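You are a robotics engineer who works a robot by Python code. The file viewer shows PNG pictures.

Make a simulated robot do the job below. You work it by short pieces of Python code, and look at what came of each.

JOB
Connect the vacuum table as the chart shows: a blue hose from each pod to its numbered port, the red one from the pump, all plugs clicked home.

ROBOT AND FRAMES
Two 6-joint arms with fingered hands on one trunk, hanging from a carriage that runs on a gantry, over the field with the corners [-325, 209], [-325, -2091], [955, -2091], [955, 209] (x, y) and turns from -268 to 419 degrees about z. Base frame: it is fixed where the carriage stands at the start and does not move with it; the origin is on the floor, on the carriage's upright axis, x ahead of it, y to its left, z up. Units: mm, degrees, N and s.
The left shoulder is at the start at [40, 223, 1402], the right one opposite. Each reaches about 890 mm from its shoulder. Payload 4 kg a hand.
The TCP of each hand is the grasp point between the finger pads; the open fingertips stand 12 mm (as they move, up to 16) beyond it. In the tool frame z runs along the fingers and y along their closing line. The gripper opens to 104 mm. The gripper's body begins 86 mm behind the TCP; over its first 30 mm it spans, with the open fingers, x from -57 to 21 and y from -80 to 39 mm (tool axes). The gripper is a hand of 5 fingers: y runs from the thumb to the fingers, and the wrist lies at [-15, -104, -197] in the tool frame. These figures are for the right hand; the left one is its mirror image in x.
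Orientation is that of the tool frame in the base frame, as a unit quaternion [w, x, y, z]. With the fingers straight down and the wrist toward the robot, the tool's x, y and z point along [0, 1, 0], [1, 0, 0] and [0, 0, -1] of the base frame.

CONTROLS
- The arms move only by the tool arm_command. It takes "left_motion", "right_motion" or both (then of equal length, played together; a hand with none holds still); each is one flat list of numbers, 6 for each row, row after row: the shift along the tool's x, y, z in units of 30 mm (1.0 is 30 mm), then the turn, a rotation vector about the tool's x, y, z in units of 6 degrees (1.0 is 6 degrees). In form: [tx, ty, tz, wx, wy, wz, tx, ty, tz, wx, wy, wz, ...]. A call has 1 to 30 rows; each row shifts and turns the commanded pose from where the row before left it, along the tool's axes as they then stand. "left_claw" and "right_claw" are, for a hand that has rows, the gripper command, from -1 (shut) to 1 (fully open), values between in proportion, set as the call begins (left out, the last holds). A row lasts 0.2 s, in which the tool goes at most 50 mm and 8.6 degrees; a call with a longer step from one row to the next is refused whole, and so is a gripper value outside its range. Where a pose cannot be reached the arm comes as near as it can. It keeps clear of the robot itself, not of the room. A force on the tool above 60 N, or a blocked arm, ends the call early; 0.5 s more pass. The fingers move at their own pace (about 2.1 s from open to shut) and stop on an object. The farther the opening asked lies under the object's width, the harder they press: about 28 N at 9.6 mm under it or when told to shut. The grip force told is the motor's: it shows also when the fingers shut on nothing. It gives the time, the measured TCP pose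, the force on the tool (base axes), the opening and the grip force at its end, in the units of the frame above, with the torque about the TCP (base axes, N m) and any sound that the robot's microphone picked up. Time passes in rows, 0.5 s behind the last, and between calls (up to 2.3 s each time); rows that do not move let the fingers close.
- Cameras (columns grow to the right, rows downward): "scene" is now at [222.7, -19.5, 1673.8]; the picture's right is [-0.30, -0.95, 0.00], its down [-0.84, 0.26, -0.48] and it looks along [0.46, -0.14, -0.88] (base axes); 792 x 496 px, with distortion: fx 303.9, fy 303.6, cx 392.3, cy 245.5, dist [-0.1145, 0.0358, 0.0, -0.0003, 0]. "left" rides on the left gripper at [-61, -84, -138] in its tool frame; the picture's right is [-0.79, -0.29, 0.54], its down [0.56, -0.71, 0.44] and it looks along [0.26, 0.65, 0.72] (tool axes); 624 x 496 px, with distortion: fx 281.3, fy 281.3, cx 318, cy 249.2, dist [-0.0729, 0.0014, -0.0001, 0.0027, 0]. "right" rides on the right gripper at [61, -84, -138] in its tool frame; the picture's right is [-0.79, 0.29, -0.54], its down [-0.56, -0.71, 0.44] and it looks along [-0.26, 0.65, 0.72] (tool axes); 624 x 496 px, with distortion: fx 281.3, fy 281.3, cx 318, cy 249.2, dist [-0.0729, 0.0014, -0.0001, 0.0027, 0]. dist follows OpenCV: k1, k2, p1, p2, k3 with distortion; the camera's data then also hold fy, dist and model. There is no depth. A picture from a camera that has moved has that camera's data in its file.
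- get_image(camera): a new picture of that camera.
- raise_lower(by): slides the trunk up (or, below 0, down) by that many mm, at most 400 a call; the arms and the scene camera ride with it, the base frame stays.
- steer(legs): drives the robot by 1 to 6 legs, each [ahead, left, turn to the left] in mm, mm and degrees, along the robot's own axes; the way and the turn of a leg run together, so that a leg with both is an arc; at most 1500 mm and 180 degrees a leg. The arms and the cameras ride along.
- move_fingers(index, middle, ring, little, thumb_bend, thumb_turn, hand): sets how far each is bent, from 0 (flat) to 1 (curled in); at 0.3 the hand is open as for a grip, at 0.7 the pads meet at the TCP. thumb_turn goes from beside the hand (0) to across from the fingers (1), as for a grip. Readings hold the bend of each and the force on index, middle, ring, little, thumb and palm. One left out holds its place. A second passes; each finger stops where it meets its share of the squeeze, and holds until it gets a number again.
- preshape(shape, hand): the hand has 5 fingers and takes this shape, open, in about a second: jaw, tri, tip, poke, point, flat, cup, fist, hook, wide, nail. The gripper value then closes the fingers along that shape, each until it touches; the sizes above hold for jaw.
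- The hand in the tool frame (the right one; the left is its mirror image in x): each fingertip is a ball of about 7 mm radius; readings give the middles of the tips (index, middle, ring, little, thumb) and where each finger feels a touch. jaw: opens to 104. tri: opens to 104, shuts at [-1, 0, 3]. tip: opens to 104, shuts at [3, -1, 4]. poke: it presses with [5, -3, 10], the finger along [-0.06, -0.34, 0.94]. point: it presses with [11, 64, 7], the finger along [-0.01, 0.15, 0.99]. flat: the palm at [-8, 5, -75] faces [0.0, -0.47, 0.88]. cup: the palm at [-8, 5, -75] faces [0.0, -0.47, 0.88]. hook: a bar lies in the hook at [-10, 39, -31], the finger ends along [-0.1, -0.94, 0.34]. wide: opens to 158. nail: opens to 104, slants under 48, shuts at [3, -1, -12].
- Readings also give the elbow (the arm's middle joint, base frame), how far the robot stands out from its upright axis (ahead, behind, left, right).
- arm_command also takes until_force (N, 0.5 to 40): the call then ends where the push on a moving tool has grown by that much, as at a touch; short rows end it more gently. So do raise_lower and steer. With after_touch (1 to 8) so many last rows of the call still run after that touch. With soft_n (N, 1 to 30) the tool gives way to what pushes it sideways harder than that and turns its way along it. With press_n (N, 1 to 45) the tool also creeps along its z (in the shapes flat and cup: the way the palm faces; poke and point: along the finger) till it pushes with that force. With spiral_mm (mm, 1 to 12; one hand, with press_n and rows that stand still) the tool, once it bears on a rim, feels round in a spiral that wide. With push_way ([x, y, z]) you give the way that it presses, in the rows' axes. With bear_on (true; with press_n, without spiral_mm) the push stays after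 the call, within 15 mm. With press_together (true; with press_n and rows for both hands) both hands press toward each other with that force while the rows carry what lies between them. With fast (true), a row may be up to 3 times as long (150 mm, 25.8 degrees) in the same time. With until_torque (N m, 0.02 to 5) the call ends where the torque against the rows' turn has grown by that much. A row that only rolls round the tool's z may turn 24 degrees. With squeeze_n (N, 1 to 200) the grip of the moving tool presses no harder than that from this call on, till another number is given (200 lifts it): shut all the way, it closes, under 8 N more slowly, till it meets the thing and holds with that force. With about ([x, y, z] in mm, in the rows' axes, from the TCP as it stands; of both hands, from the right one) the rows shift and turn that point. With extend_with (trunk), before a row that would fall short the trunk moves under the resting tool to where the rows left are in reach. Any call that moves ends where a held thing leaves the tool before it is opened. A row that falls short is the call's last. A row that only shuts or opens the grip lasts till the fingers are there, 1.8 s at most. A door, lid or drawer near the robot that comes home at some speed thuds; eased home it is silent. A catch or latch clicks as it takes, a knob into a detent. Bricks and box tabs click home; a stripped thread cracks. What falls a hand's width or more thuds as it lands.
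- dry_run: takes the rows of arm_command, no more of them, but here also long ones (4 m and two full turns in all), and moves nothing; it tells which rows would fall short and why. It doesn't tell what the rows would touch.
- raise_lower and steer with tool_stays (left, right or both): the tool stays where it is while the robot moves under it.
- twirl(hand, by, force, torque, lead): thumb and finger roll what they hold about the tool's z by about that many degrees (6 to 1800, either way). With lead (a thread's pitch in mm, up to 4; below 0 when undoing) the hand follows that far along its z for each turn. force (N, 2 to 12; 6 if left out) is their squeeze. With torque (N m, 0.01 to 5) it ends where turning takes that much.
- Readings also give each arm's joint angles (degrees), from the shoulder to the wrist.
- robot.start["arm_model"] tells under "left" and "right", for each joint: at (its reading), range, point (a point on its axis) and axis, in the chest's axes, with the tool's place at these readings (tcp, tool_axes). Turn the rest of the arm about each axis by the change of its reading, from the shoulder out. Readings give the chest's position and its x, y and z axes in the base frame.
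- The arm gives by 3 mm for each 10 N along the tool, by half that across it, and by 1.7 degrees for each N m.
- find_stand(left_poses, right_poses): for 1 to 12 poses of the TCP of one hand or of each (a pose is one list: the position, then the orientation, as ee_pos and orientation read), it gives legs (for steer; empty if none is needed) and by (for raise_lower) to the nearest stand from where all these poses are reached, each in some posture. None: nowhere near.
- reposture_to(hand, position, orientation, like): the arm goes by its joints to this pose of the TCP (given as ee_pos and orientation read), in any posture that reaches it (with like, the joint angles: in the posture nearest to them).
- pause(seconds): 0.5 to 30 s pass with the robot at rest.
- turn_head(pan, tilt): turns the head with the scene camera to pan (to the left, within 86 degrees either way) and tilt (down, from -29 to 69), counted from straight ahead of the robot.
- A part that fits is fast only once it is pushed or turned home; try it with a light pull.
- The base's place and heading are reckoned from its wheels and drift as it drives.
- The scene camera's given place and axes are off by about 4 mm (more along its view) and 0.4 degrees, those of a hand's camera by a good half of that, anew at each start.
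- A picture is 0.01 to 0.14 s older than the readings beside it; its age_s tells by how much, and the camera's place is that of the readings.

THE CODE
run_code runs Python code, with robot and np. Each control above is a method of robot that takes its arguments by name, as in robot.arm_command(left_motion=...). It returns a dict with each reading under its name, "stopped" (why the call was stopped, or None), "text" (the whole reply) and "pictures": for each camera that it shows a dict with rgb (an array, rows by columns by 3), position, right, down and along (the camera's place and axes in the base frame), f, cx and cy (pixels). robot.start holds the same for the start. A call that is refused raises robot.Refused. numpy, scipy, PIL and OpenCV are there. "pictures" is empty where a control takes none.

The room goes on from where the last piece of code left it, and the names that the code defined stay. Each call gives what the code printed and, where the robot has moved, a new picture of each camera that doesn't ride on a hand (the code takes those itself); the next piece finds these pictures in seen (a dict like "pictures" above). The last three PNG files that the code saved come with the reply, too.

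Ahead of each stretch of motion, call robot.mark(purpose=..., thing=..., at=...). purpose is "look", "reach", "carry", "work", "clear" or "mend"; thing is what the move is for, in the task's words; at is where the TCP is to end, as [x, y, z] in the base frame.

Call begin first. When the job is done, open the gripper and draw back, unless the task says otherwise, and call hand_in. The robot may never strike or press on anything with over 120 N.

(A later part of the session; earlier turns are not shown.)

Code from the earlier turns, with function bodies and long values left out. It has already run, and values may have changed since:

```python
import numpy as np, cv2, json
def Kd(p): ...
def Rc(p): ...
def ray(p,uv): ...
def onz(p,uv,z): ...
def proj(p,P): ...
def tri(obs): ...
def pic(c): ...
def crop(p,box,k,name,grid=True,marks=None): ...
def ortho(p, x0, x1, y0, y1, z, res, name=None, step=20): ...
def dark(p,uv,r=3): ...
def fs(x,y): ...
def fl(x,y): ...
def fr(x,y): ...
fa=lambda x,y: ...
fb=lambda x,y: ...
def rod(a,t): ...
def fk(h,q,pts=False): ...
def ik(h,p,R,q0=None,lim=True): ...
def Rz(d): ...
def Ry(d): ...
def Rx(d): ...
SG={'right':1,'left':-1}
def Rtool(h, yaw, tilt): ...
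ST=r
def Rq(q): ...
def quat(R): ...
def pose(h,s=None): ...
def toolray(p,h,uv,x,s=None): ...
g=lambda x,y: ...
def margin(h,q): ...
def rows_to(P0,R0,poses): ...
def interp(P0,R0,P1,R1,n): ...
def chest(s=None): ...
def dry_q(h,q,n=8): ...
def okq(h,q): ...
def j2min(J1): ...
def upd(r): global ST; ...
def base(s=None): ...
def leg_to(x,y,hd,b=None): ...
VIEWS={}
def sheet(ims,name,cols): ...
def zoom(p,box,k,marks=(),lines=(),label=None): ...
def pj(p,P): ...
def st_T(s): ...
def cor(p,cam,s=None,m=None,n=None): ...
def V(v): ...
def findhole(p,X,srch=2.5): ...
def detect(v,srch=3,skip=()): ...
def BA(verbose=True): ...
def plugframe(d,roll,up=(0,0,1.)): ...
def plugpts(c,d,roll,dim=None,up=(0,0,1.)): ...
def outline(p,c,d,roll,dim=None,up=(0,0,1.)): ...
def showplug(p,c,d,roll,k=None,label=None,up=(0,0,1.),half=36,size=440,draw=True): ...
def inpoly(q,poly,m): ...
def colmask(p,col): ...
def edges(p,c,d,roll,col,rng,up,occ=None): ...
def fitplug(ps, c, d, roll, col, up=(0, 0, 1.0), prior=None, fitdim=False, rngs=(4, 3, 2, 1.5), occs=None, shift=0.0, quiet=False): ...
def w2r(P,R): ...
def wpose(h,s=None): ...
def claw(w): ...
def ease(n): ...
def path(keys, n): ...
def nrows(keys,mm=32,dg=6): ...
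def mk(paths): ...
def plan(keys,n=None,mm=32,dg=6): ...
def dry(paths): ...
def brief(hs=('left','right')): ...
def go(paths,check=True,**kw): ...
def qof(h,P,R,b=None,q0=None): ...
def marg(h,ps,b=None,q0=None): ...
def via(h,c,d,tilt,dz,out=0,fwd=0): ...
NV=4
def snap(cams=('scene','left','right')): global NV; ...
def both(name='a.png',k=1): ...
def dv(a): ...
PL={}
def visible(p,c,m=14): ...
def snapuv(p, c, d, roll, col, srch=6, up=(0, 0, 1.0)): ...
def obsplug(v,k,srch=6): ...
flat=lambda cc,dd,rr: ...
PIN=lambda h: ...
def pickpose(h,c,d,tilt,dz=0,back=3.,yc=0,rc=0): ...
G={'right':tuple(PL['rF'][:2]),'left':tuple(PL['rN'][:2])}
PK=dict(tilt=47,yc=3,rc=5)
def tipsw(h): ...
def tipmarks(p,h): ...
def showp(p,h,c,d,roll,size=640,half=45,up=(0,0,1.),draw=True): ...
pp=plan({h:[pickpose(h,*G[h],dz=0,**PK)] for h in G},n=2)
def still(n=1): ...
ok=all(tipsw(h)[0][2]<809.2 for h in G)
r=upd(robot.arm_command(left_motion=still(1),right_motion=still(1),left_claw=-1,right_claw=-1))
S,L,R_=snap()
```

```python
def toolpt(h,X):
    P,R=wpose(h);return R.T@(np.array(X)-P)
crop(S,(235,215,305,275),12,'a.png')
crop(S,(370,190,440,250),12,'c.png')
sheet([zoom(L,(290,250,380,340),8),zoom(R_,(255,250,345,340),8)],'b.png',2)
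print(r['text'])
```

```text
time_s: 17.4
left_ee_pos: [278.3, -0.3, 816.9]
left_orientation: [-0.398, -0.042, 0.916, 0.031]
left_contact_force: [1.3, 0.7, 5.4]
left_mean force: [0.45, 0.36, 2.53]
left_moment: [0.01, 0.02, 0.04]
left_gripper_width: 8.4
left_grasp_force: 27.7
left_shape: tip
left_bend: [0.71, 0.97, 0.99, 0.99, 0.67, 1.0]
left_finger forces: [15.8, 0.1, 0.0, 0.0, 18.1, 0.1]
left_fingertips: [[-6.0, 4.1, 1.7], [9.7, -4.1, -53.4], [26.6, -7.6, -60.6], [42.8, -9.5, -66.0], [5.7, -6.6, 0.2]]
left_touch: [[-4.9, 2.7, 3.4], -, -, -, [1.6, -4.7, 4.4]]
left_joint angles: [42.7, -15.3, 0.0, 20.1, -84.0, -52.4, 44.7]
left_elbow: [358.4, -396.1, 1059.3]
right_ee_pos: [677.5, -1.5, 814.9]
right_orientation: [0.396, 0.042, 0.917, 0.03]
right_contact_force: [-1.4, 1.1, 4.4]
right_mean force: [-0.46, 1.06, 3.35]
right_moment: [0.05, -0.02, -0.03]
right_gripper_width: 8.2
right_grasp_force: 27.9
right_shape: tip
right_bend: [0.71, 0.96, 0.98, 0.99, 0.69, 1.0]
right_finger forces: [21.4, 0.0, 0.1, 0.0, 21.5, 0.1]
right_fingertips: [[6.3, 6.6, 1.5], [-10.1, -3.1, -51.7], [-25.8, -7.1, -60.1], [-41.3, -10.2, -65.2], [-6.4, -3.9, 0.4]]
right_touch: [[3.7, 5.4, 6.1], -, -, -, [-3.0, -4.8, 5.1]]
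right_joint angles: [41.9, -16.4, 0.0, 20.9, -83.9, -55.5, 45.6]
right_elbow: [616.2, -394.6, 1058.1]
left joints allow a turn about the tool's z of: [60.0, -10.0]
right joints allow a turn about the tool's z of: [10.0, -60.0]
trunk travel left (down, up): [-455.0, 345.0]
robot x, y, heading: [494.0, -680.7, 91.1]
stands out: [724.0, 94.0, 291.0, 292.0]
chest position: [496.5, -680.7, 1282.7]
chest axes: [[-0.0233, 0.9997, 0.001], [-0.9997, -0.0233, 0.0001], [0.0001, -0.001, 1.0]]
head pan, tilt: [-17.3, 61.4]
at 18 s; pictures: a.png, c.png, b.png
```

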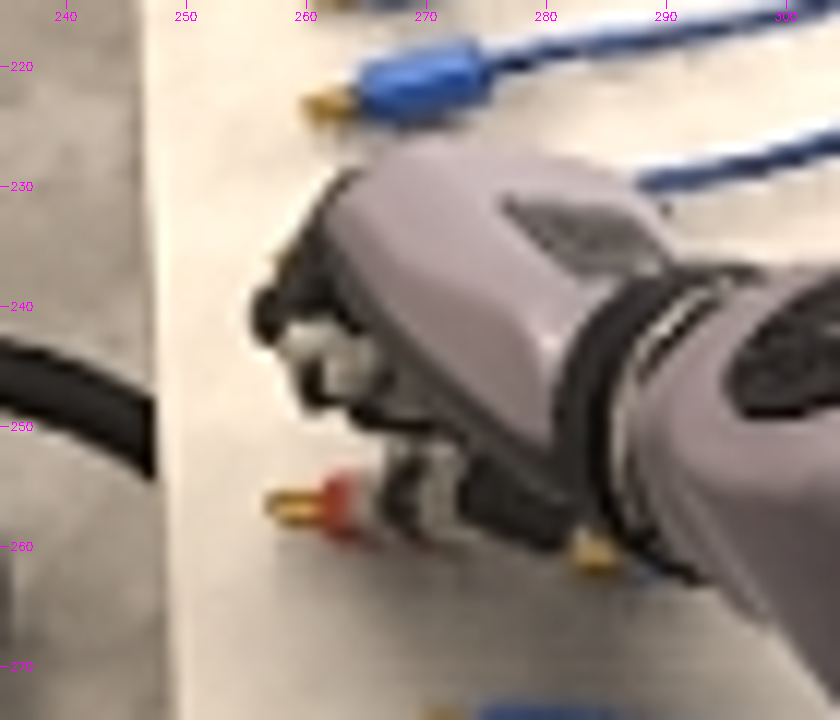

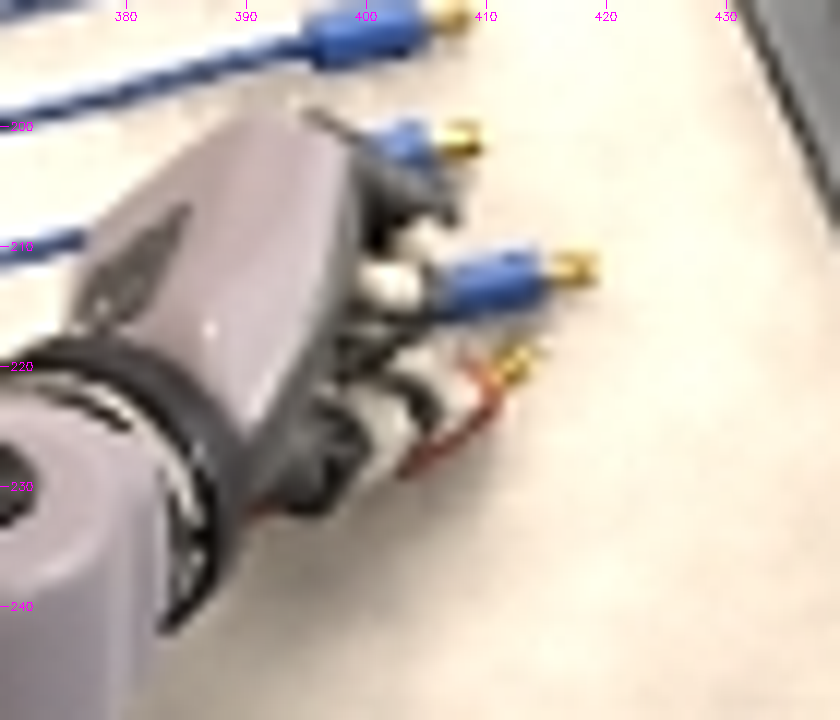

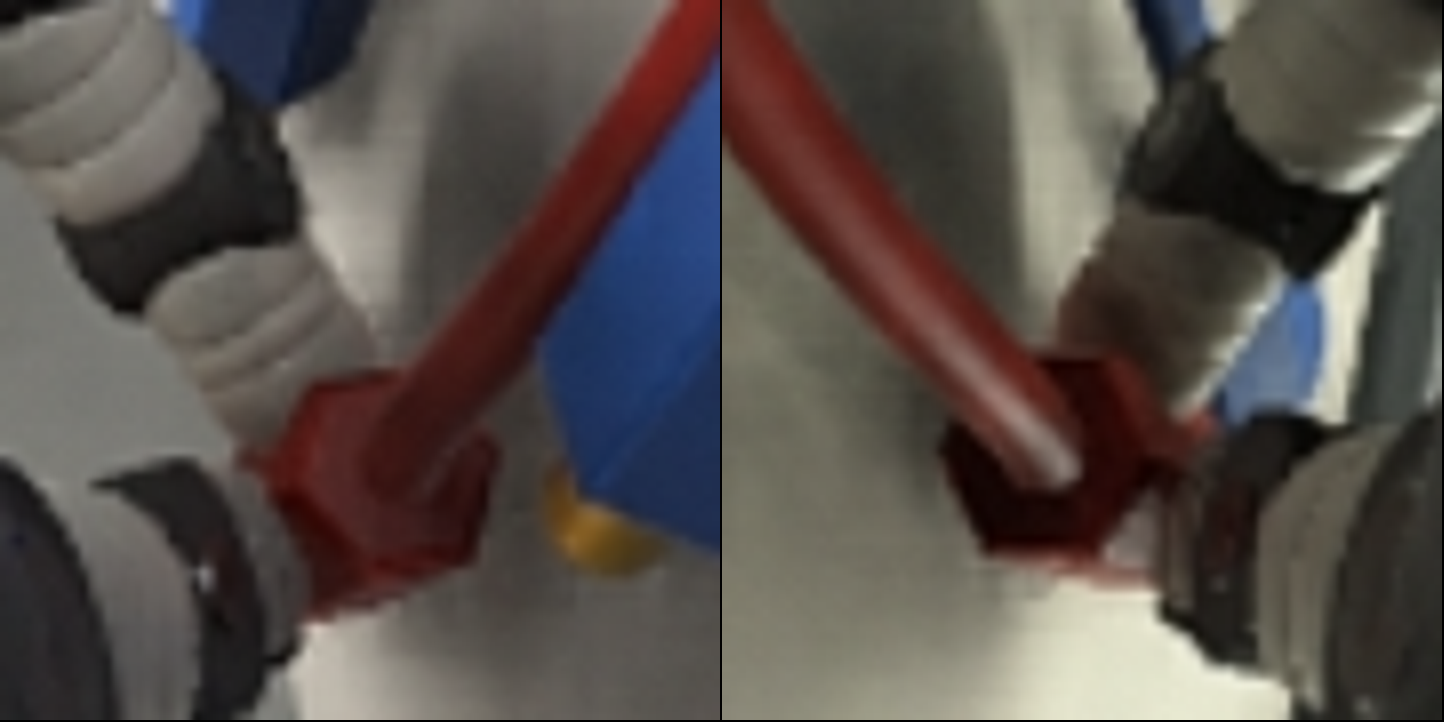

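```python
robot.mark(purpose='mend',thing='red hose plugs',at=[677,-2,815])
r=upd(robot.move_fingers(hand='right',index=0.59,thumb_bend=0.59,thumb_turn=0.94))
brief(['right']);print(ST['right_bend'],ST.get('right_touch'),tipsw('right'))
S,L,R_=snap()
sheet([showp(R_,'right',*PL['rF'][:3])],'b.png',1)
```

```text
right P [676.9  -0.6 820.9] F [0.6, 1.2, 14.6] w 30.8 g 7.2 tips [6.9, 20.9, 1.3] [10.3, -25.1, 3.1] ff [0.0, 0.1, 0.0, 0.1, 14.3, 0.0] q [42.2, -16.4, 0.0, 21.3, -83.1, -55.8, 44.2]
[0.61, 0.99, 1.0, 1.0, 0.58, 0.94] [None, None, None, None, [14.1, -28.1, 12.5]] (array([674.18,  20.83, 816.69]), array([670.97, -24.61, 809.24]))
at 19 s; pictures: scene, b.png
```

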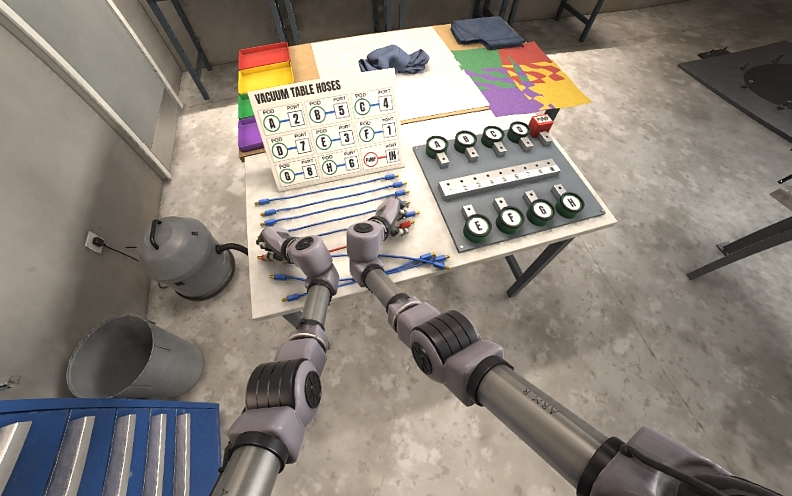

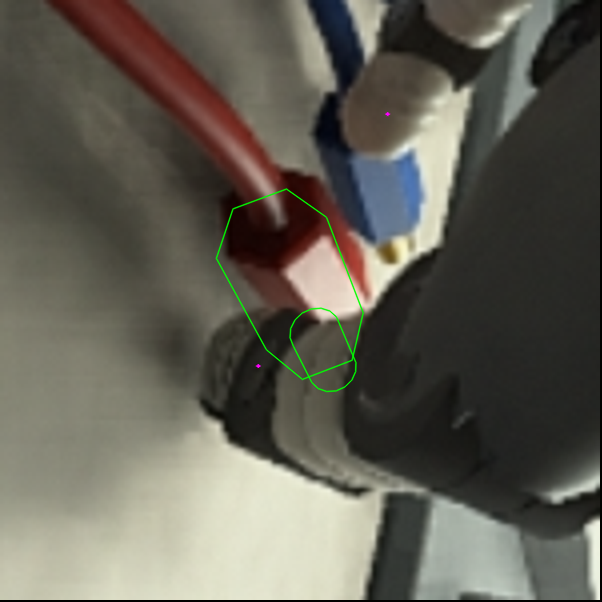

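```python
r=upd(robot.move_fingers(hand='right',index=0.6,thumb_bend=0.6,thumb_turn=0.975))
r=upd(robot.move_fingers(hand='left',index=0.6,thumb_bend=0.6,thumb_turn=0.975))
brief()
for h in G: print(ST[h+'_bend'],ST.get(h+'_touch'),tipsw(h))
S,L,R_=snap()
def occf(p,h):
    # rough mask of thumb and index in a hand camera
    P,R=wpose(h);T=np.array(ST[h+'_fingertips']);s=SG[h];it,tt=T[0],T[4]
    caps=[(it,it+[s*2,13,-14],8.0),(it+[s*2,13,-14],[s*11,41,-32],9.5),(tt,tt+[s*.5,-11,-20],10.0),(tt+[s*.5,-11,-20],[s*2,-35,-52],14),([s*2,-35,-52],[-s*2,-35,-85],21)]
    M=np.zeros(p['rgb'].shape[:2],'u1')
    for a,b,rr in caps:
        for t in np.linspace(0,1,9):
            X=P+R@(np.array(a)*(1-t)+np.array(b)*t);z=(X-p['position'])@p['R'][:,2]
            if z>20 and visible(p,X,-30): u=pj(p,X)[0];cv2.circle(M,(int(round(u[0])),int(round(u[1]))),int(np.ceil(rr*p['f']/z)),1,-1)
    return lambda q:M[int(np.clip(q[1],0,M.shape[0]-1)),int(np.clip(q[0],0,M.shape[1]-1))]>0
flat=lambda cc,dd,rr:[(cc[2]-807.1)/.3,dd[2]/.01,rr/3]
for k,p,h in(('rF',R_,'right'),('rN',L,'left')):
    c,d,ro,col=PL[k];best=None
    PL[k][:3]=fitplug([p],c+[0,2.5,0],Rz(SG[h]*5)@d,0,col,prior=flat,rngs=(4,3,2,1.5),occs=[occf(p,h)])
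sheet([showp(L,'left',*PL['rN'][:3]),showp(R_,'right',*PL['rF'][:3]),showplug(S,*PL['rN'][:3],size=600),showplug(S,*PL['rF'][:3],size=600)],'b.png',2)
```

```text
left P [278.1  -3.2 814.1] F [1.0, 0.1, 0.3] w 14.5 g 0.9 tips [-7.7, 20.6, 4.4] [2.0, -8.4, 1.3] ff [0.2, 0.0, 0.0, 0.0, 0.0, 0.0] q [42.5, -15.2, 0.0, 20.2, -83.9, -52.2, 44.6]
right P [678.8  -5.6 815.4] F [-0.2, -0.8, 5.4] w 25.2 g 2.3 tips [7.1, 19.9, 3.7] [3.6, -20.6, 1.2] ff [0.6, 0.0, 0.1, 0.1, 3.9, 0.0] q [41.8, -16.3, 0.0, 21.1, -83.6, -55.5, 45.3]
[0.6, 0.99, 1.0, 1.0, 0.55, 0.98] [[11.4, 21.0, 11.9], None, None, None, [9.1, -22.1, 9.7]] (array([677.71,  14.91, 809.37]), array([676.16, -25.78, 810.25]))
[0.6, 1.0, 1.0, 1.0, 0.65, 1.0] None (array([279.06,  18.13, 807.33]), array([276.23, -11.76, 813.92]))
c [679.05  -5.83 806.93] d [0.99 0.16 0.  ] roll 0 n [30] sd [0.7 0.5 0.3 1.2 0.6 1.3] rms 0.70 
c [272.59  -2.26 807.1 ] d [-0.9   0.44 -0.  ] roll 0 n [0] sd [15.  15.   0.3 30.   0.6  3. ] rms 0.00
at 22 s; pictures: scene, b.png
```

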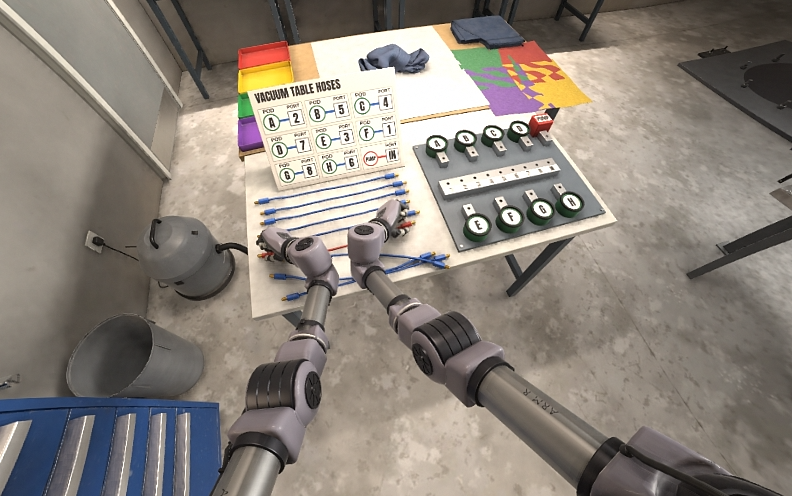

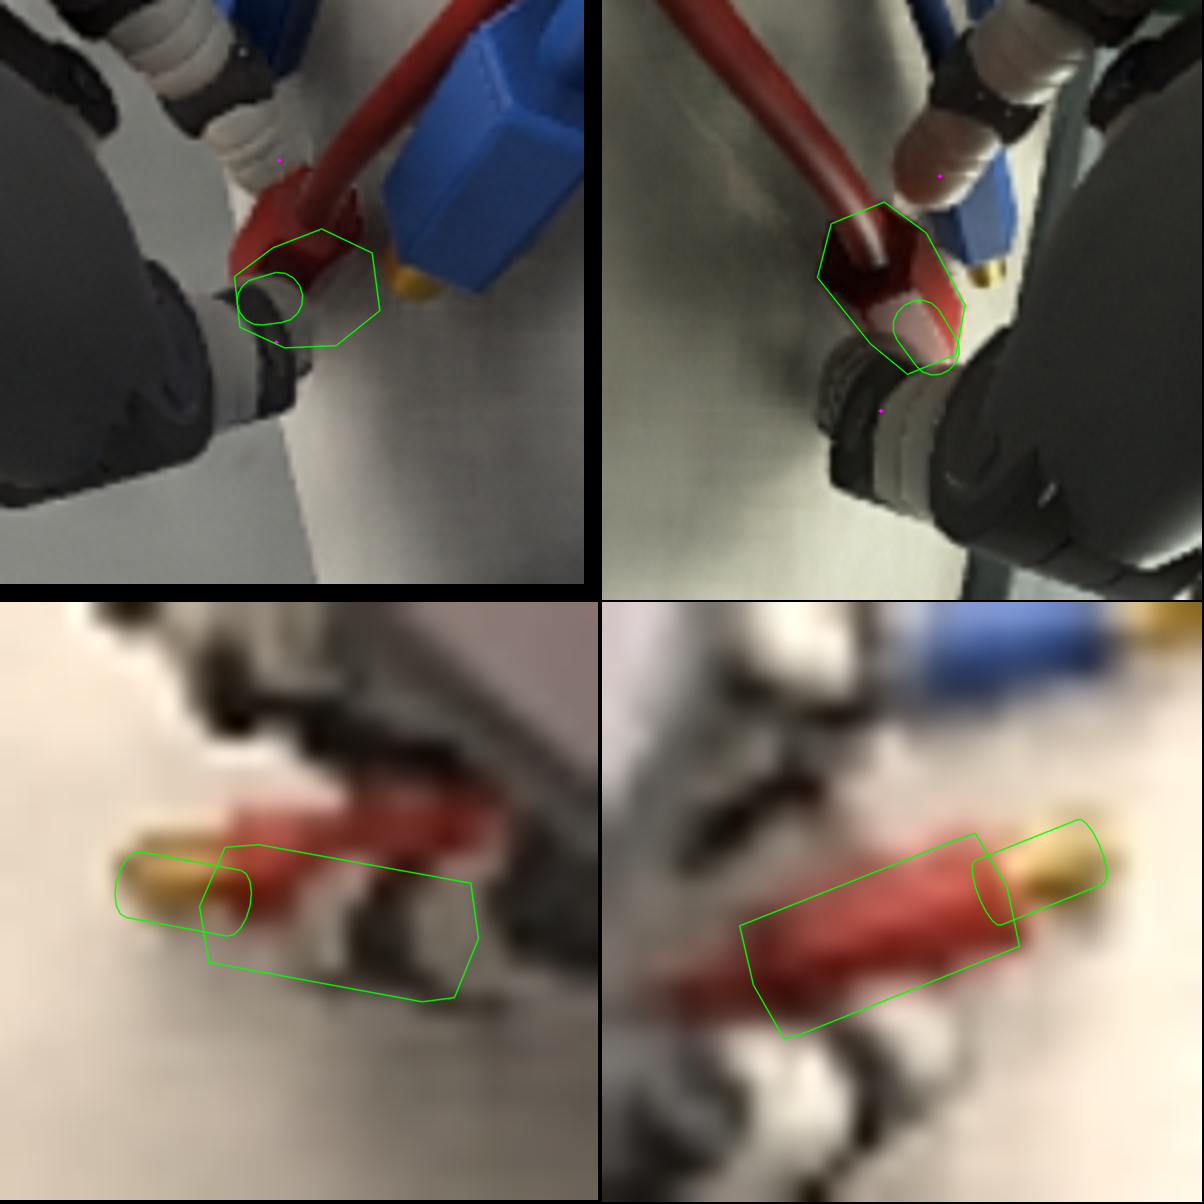

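```python
S,L,R_=snap()
PL['rN'][:3]=fitplug([L,S],[274,4,807.1],dv(172),0,'red',prior=flat,rngs=(4,3,2,1.5))
sheet([showp(L,'left',*PL['rN'][:3]),showp(R_,'right',*PL['rF'][:3]),showplug(S,*PL['rN'][:3],size=600),showplug(S,*PL['rF'][:3],size=600)],'b.png',2)
```

```text
c [274.11   4.75 807.37] d [-0.98  0.21 -0.01] roll 1 n [33, 18] sd [0.5 0.3 0.2 0.6 0.4 1.4] rms 0.69
at 22 s; pictures: b.png
```

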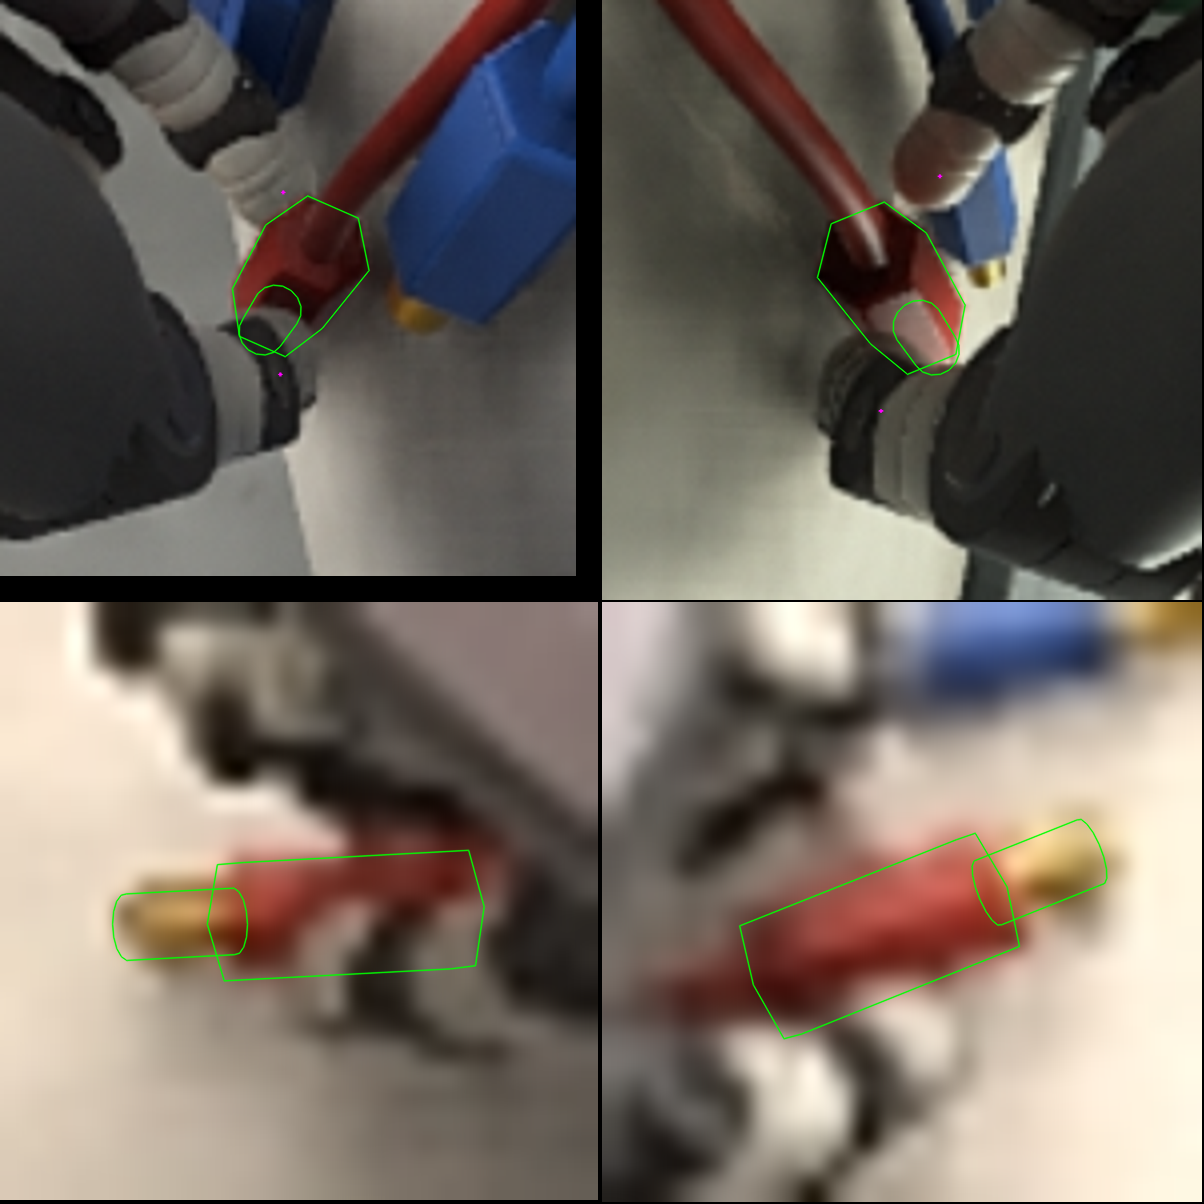

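```python
G={'right':tuple(PL['rF'][:2]),'left':tuple(PL['rN'][:2])}
ZT={'right':809.0,'left':807.6}
def pickpose(h,c,d,tilt,dz=0,back=3.,yc=0,rc=0):
    d=np.array([d[0],d[1],0]);d/=np.linalg.norm(d)
    yaw=np.degrees(np.arctan2(d[1],d[0]))+SG[h]*90
    R=Rz(yaw)@Ry(-rc)@Rz(-SG[h]*yc)@Rtool(h,0,-tilt)
    P=c-d*back-R@np.array([SG[h]*5.6,-.7,3.0]);idx=P+R@np.array([SG[h]*7,20,3.7])
    P[2]+=ZT[h]-idx[2]+dz
    return P,R
PK=dict(tilt=47,yc=2,rc=2)
ks={h:[pickpose(h,*G[h],dz=4,**PK)] for h in G}
P,R=wpose('left');ks['left'].insert(0,(P+[0,1,3],R))
pp=plan(ks,n=4)
for h in G: print(marg(h,pp[h]))
print(dry(pp),dry(plan({h:[pickpose(h,*G[h],dz=0,**PK)] for h in G},n=4)))
```

```text
[(2.0, 25, -54, 0.0), (1.0, 31, -51, 0.0), (0.2, 35, -49, 0.0), (-0.2, 38, -48, 0.0)]
[(3.7, 23, -50, 0.0), (3.1, 29, -47, 0.0), (2.6, 33, -43, 0.0), (2.3, 36, -41, 0.0)]
(True, ['every row is in reach']) (True, ['every row is in reach'])
at 22 s; pictures: scene
```

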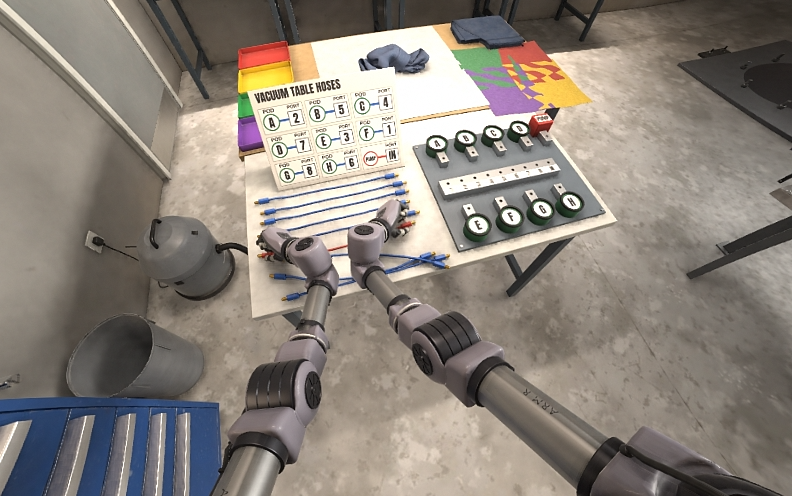

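```python
G['left']=(PL['rN'][0]+[-1,-4,0],PL['rN'][1])
ks={h:[pickpose(h,*G[h],dz=4,**PK)] for h in G}
pp=plan(ks,n=4)
robot.mark(purpose='mend',thing='red hose plugs',at=[677,-5,819])
r=go(pp,left_claw=claw(28),squeeze_n=8)
r=upd(robot.move_fingers(hand='left',thumb_turn=0.965))
brief()
for h in G: print(ST[h+'_bend'],ST.get(h+'_touch'),tipsw(h))
S,L,R_=snap()
sheet([showp(L,'left',*PL['rN'][:3]),showp(R_,'right',*PL['rF'][:3])],'b.png',2)
```

```text
STOPPED: stopped in row 2 (right hand): the held thing left the tool; the commanded pose is now the measured one
right err [ 0.2  0.5 -4.6] 10.9 deg
left err [ 2.3 -2.5 -2.8] 13.6 deg
>> left joints allow a turn about the tool's z of: [60.0, -10.0]
>> right joints allow a turn about the tool's z of: [10.0, -60.0]
>> stopped in row 2 (right hand): the held thing left the tool; the commanded pose is now the measured one
right P [677.8  -5.1 815.3] F [0.1, -0.4, 2.3] w 26.6 g 0.6 tips [7.1, 19.9, 3.7] [2.9, -22.2, 3.7] ff [0.0, 0.1, 0.0, 0.0, 2.0, 0.1] q [41.9, -16.4, 0.0, 20.9, -83.6, -55.8, 45.4]
left P [276.8  -1.6 815.7] F [0.4, 0.6, -0.3] w 27.9 g 0.1 tips [-7.7, 20.6, 4.4] [-0.7, -21.9, 2.6] ff [0.0, 0.0, 0.0, 0.0, 0.0, 0.0] q [42.6, -15.2, 0.0, 20.2, -83.6, -52.3, 44.3]
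left P [277.4  -1.  817. ] F [-1.7, 0.2, 4.6] w 29.0 g 1.9 tips [-7.7, 20.6, 4.4] [-5.7, -22.8, 3.4] ff [0.1, 0.0, 0.0, 0.0, 4.5, 0.0] q [42.7, -15.2, 0.0, 20.2, -83.5, -52.3, 44.0]
right P [677.9  -5.1 815.3] F [1.9, -0.7, 5.3] w 26.3 g 2.0 tips [7.7, 18.6, 3.1] [2.7, -21.5, 4.3] ff [0.0, 0.0, 0.0, 0.0, 4.6, 0.1] q [42.3, -16.3, 0.0, 20.4, -83.6, -55.8, 45.5]
[0.61, 0.99, 1.0, 1.0, 0.6, 0.99] [None, None, None, None, [6.9, -24.5, 11.6]] (array([675.98,  14.17, 809.13]), array([678.  , -26.2 , 808.62]))
[0.6, 0.93, 0.95, 0.96, 0.58, 0.98] [None, None, None, None, [-9.4, -26.2, 12.2]] (array([278.34,  20.28, 810.07]), array([279.92, -23.13, 808.67]))
at 23 s; pictures: scene, b.png
```

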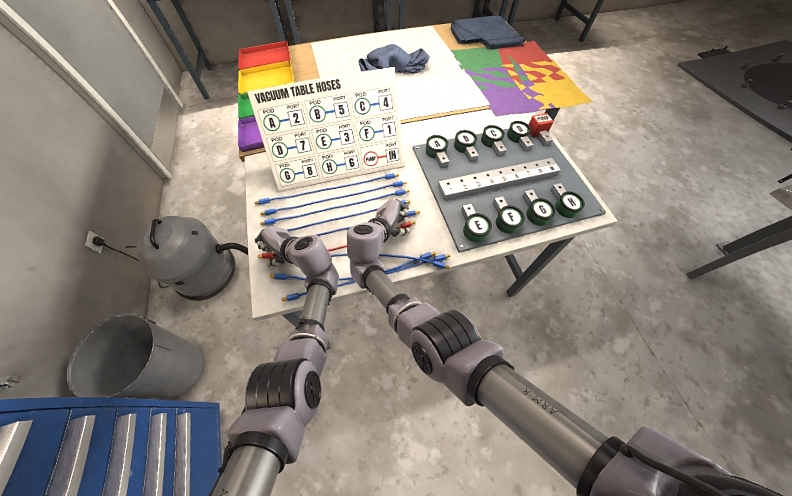

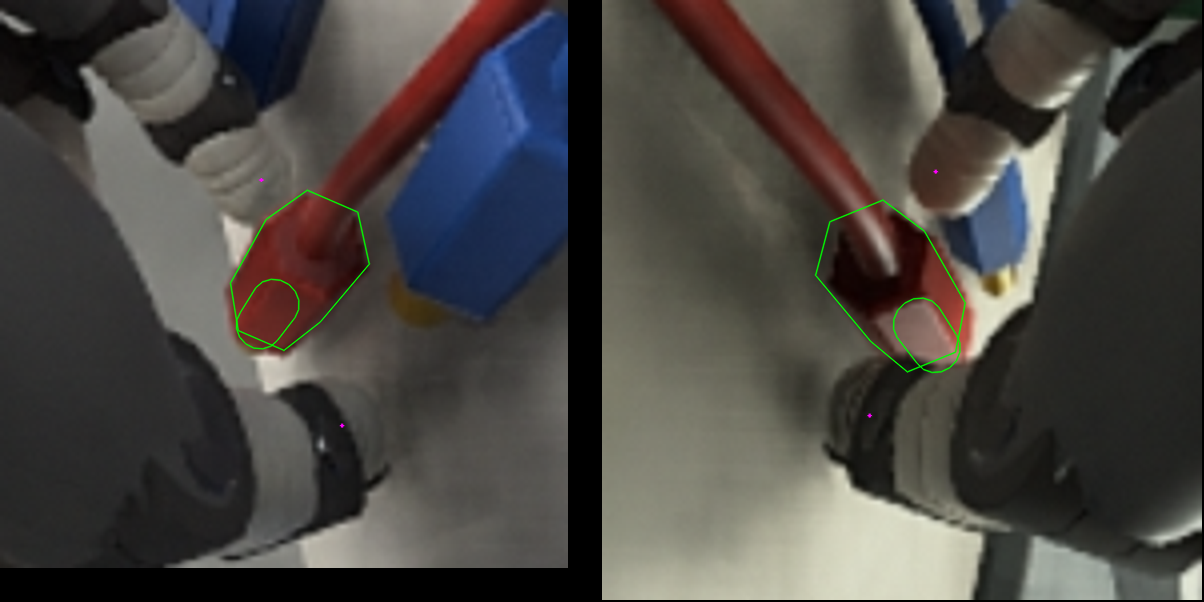

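```python
pp=plan(ks,n=4)
r=go(pp,squeeze_n=8)
for h in G: print(ST[h+'_bend'],ST.get(h+'_touch'),tipsw(h))
S,L,R_=snap()
sheet([showp(L,'left',*PL['rN'][:3]),showp(R_,'right',*PL['rF'][:3])],'b.png',2)
```

```text
right err [-1.  -0.  -1.2] 0.4 deg
left err [ 0.6 -0.8  0.6] 0.4 deg
>> left joints allow a turn about the tool's z of: [60.0, -30.0]
>> right joints allow a turn about the tool's z of: [30.0, -70.0]
right P [676.6  -5.6 818.7] F [-0.5, 0.0, 0.1] w 25.6 g 0.0 tips [7.7, 18.6, 3.1] [3.0, -20.9, 3.6] ff [0.0, 0.0, 0.0, 0.1, 0.0, 0.1] q [33.7, -16.5, 0.0, 37.7, -76.8, -47.8, 25.6]
left P [275.1   0.1 819.1] F [-0.6, -0.9, 0.5] w 27.7 g 0.0 tips [-7.7, 20.6, 4.4] [-3.9, -22.6, 3.3] ff [0.0, 0.0, 0.1, 0.1, 0.0, 0.1] q [33.5, -14.6, 0.0, 38.9, -73.7, -41.9, 20.7]
[0.61, 0.99, 1.0, 1.0, 0.61, 0.99] None (array([671.11,  12.66, 811.64]), array([679.97, -26.09, 813.28]))
[0.6, 0.93, 0.95, 0.96, 0.59, 0.99] None (array([280.91,  20.29, 811.33]), array([271.29, -21.97, 813.07]))
at 25 s; pictures: scene, b.png
```

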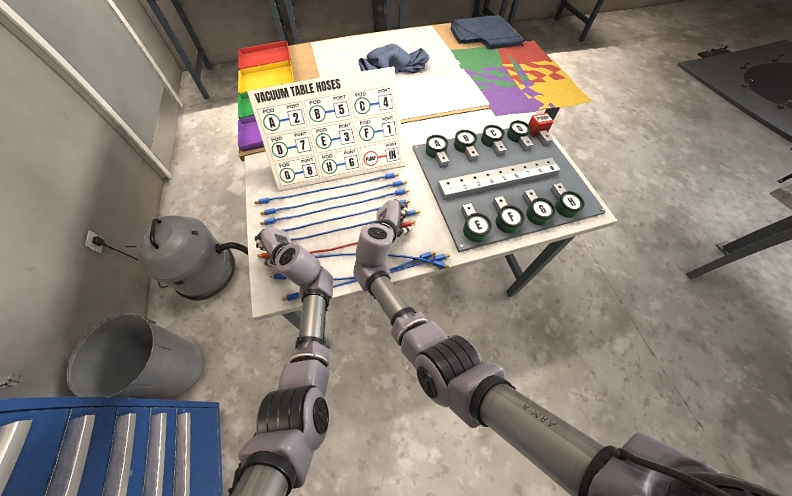

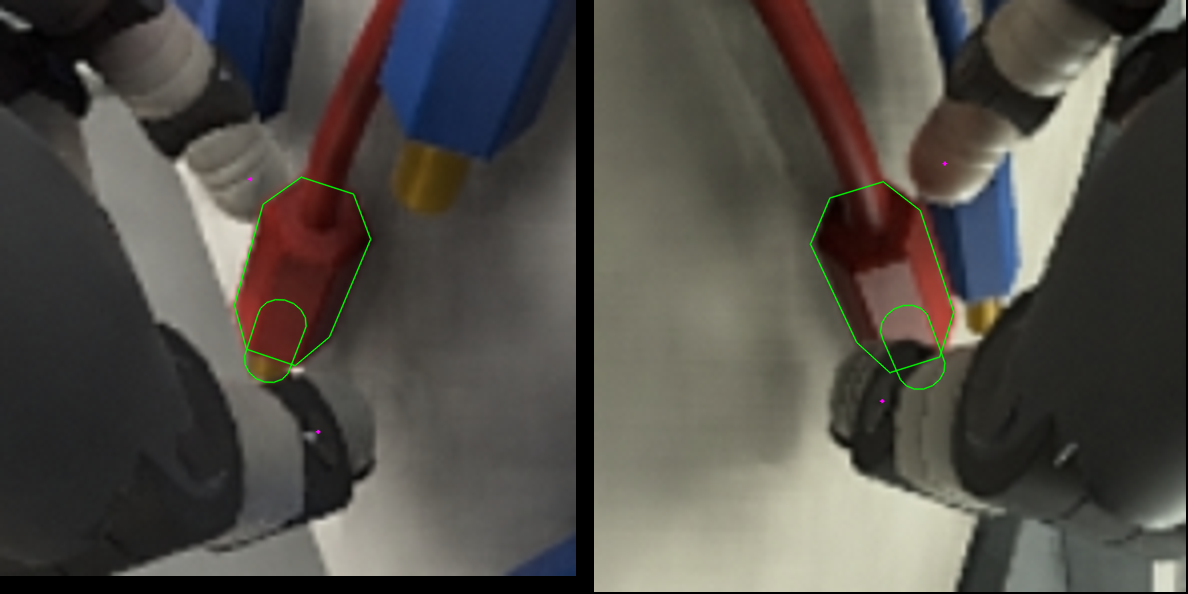

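```python
def shift(h,d): P,R=wpose(h);return (P+np.array(d,float),R)
robot.mark(purpose='reach',thing='red hose plugs',at=[677,-5,816])
r=go(plan({'right':[shift('right',[0.5,0,-2.6])],'left':[shift('left',[0,0.5,-2.8])]},n=2))
r=upd(robot.move_fingers(hand='right',index=0.72,thumb_bend=0.72,thumb_turn=0.962))
brief()
for h in G: print(ST[h+'_bend'],ST.get(h+'_touch'),tipsw(h))
S,L,R_=snap()
sheet([showp(L,'left',*PL['rN'][:3]),showp(R_,'right',*PL['rF'][:3])],'b.png',2)
```

```text
right err [0.7 0.6 0.7] 0.1 deg
left err [ 0.9 -1.3 -1.4] 0.3 deg
>> left joints allow a turn about the tool's z of: [60.0, -30.0]
>> right joints allow a turn about the tool's z of: [30.0, -70.0]
right P [677.8  -5.  816.8] F [-0.5, -0.9, 0.1] w 25.6 g 0.0 tips [7.7, 18.6, 3.1] [3.0, -20.9, 3.6] ff [0.0, 0.0, 0.0, 0.0, 0.0, 0.0] q [33.8, -16.3, 0.0, 37.2, -77.2, -47.6, 26.1]
left P [276.   -0.7 814.9] F [0.2, -0.7, 2.8] w 27.3 g 1.3 tips [-7.7, 20.6, 4.4] [-3.9, -22.6, 3.3] ff [1.6, 0.0, 0.1, 0.0, 1.0, 0.0] q [33.7, -14.5, 0.0, 37.9, -74.6, -41.6, 22.0]
left P [275.5   0.5 816.3] F [-0.7, -1.1, 2.7] w 28.1 g 1.1 tips [-7.7, 20.6, 4.4] [-4.7, -22.9, 2.8] ff [0.0, 0.1, 0.0, 0.1, 3.0, 0.1] q [33.8, -14.5, 0.0, 37.8, -74.5, -41.7, 21.8]
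right P [678.   -5.4 817.5] F [0.3, -1.4, 1.8] w 11.0 g 4.4 tips [6.5, 18.8, 5.0] [5.4, -6.9, 2.9] ff [3.4, 0.1, 0.0, 0.1, 4.2, 0.0] q [33.7, -16.3, 0.0, 37.4, -77.1, -47.6, 26.0]
[0.6, 0.99, 1.0, 1.0, 0.71, 0.99] [[9.0, 14.2, 6.6], None, None, None, [7.2, -2.2, 5.5]] (array([674.68,  13.35, 810.  ]), array([677.35, -12.28, 811.33]))
[0.6, 0.93, 0.95, 0.96, 0.59, 0.98] [None, None, None, None, [-9.4, -25.9, 11.9]] (array([281.28,  20.71, 808.54]), array([272.57, -22.02, 809.99]))
at 27 s; pictures: scene, b.png
```

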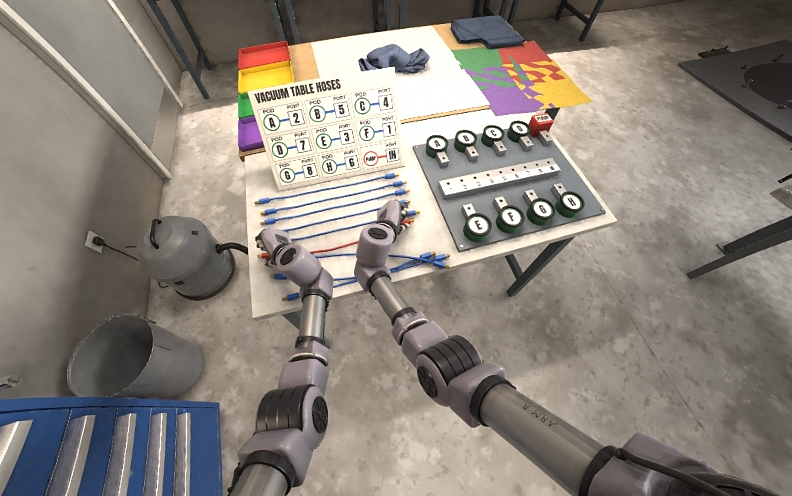

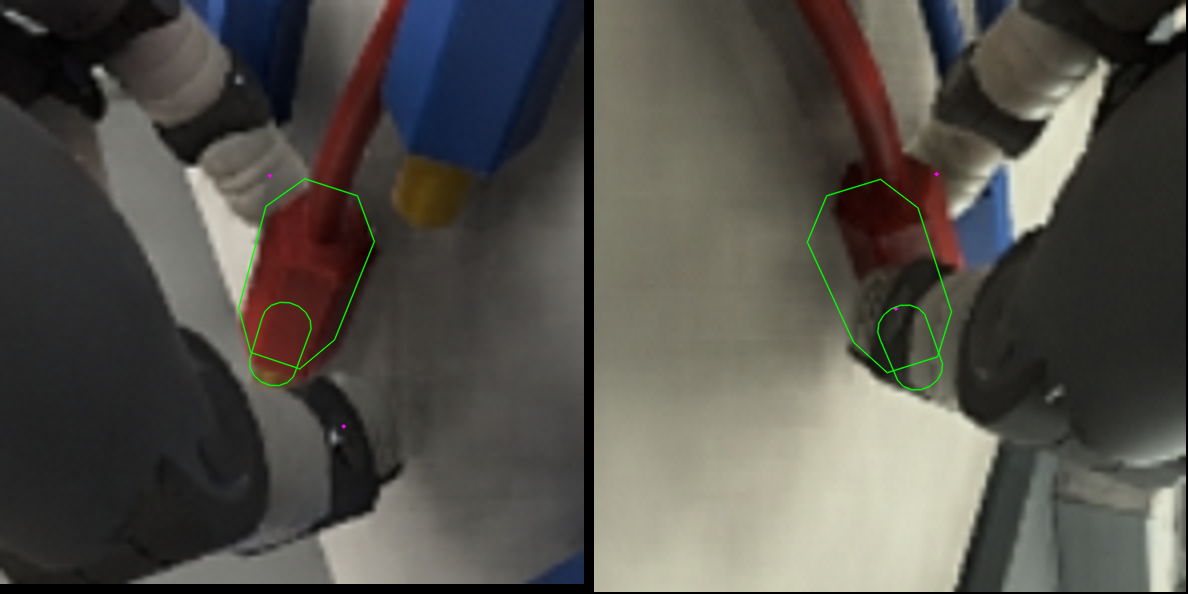

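```python
sheet([zoom(R_,(255,235,365,345),7),zoom(V('R10') if 'R10' in VIEWS else R_,(255,235,365,345),7)],'a.png',2)
print(NV)
c,d,ro=fitplug([R_,S],[679,1,807.6],dv(10),10,'red',prior=lambda cc,dd,rr:[(cc[2]-807.6)/1,dd[2]/.05,(cc[0]-679)/2],rngs=(4,3,2,1.5))
sheet([showp(R_,'right',c,d,ro,half=30),showplug(S,c,d,ro,size=600)],'b.png',2)
print(toolpt('right',c),wpose('right')[1].T@d)
```

```text
14
c [678.29   0.69 808.19] d [ 0.98  0.2  -0.03] roll -3 n [42, 17] sd [0.5 0.5 0.3 1.3 0.8 1.8] rms 0.75 
[6.21 5.71 7.3 ] [-0.65  0.06  0.75]
at 27 s; pictures: a.png, b.png
```

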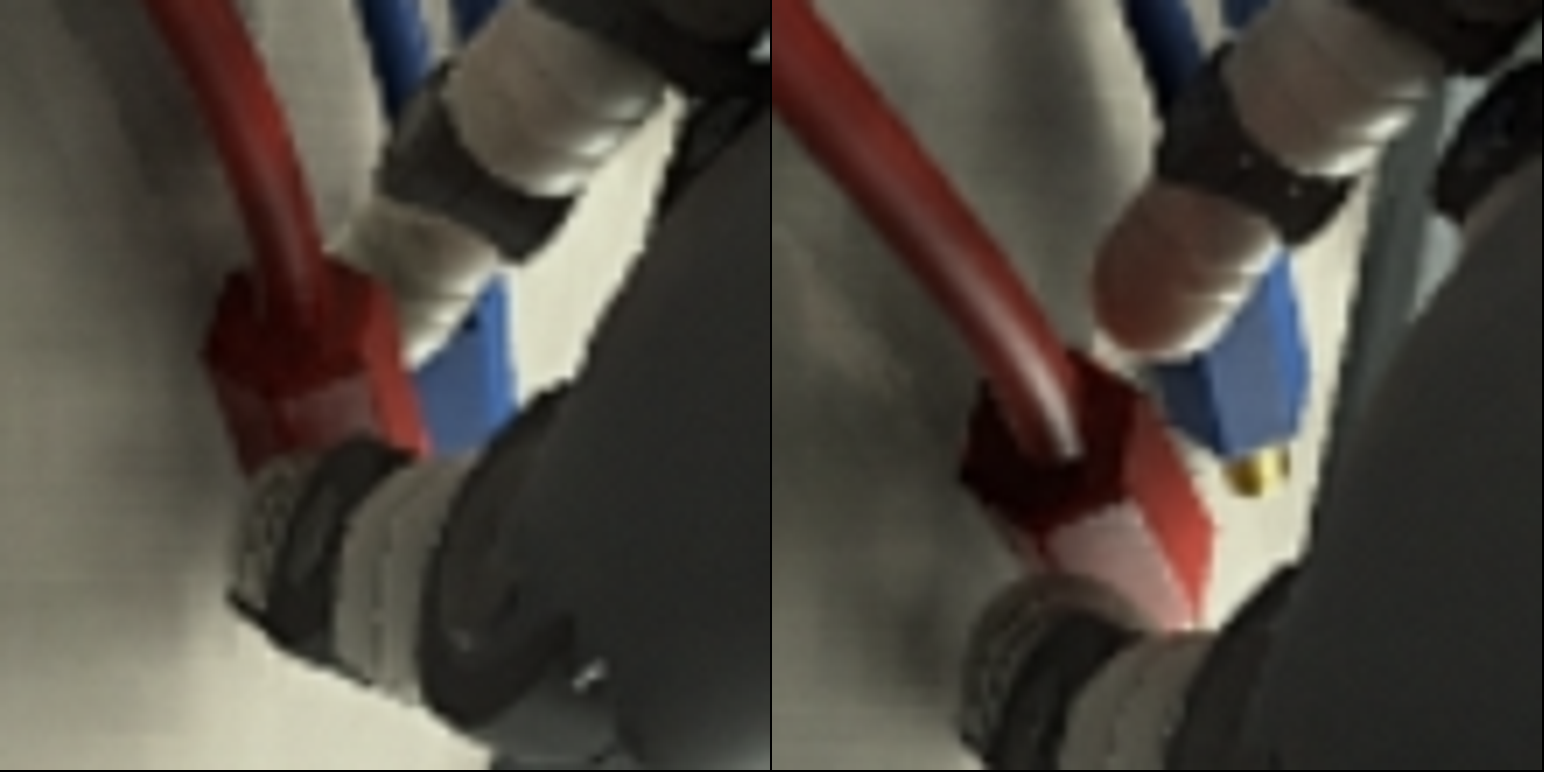

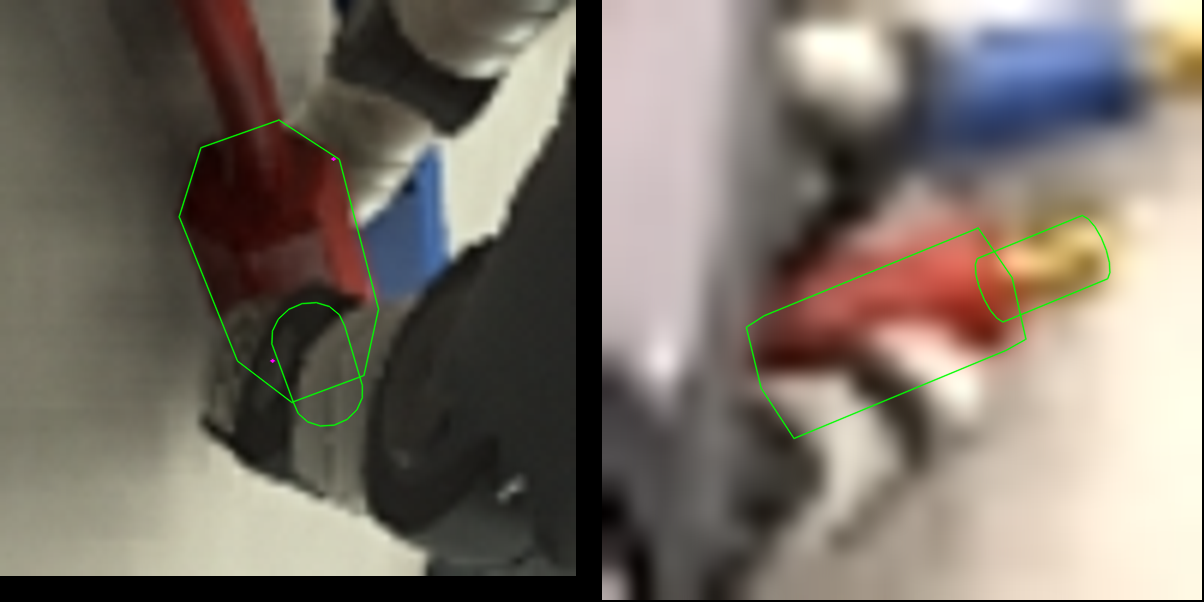

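```python
r=go(plan({'left':[shift('left',[0,0,0.8])]},n=1))
r=upd(robot.move_fingers(hand='left',index=0.72,thumb_bend=0.72,thumb_turn=0.962))
brief()
for h in G: print(ST[h+'_bend'],ST.get(h+'_touch'),tipsw(h))
S,L,R_=snap()
sheet([zoom(L,(270,235,380,345),7),zoom(R_,(255,235,365,345),7)],'a.png',2)
```

```text
left err [-0.8 -0.1 -0.9] 0.2 deg
>> left joints allow a turn about the tool's z of: [60.0, -30.0]
left P [274.7   0.4 816.2] F [-1.3, -0.4, 3.2] w 27.9 g 1.3 tips [-7.7, 20.6, 4.4] [-4.7, -22.9, 2.8] ff [0.4, 0.0, 0.0, 0.1, 2.1, 0.0] q [33.7, -14.5, 0.0, 38.0, -74.5, -41.7, 21.8]
left P [274.8   0.1 816. ] F [-0.6, 0.7, 1.4] w 22.2 g 1.3 tips [-7.3, 18.7, 4.0] [-2.4, -18.4, 3.3] ff [2.5, 0.0, 0.0, 0.0, 0.0, 0.0] q [33.5, -14.5, 0.0, 38.3, -74.5, -41.6, 21.9]
right P [678.1  -5.6 817.6] F [0.3, -0.9, 2.6] w 11.0 g 4.6 tips [7.2, 19.9, 5.0] [4.8, -6.0, 3.4] ff [3.5, 0.0, 0.0, 0.0, 4.8, 0.0] q [33.7, -16.4, 0.0, 37.5, -77.1, -47.7, 25.9]
[0.59, 0.99, 1.0, 1.0, 0.72, 0.99] [[9.0, 15.0, 6.3], None, None, None, [6.9, -1.1, 4.2]] (array([674.18,  14.22, 809.68]), array([678.09, -11.47, 811.55]))
[0.61, 0.93, 0.95, 0.96, 0.62, 1.0] [[-11.1, 19.8, 12.0], None, None, None, None] (array([280.25,  18.45, 808.81]), array([270.77, -17.69, 811.14]))
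at 29 s; pictures: scene, a.png
```

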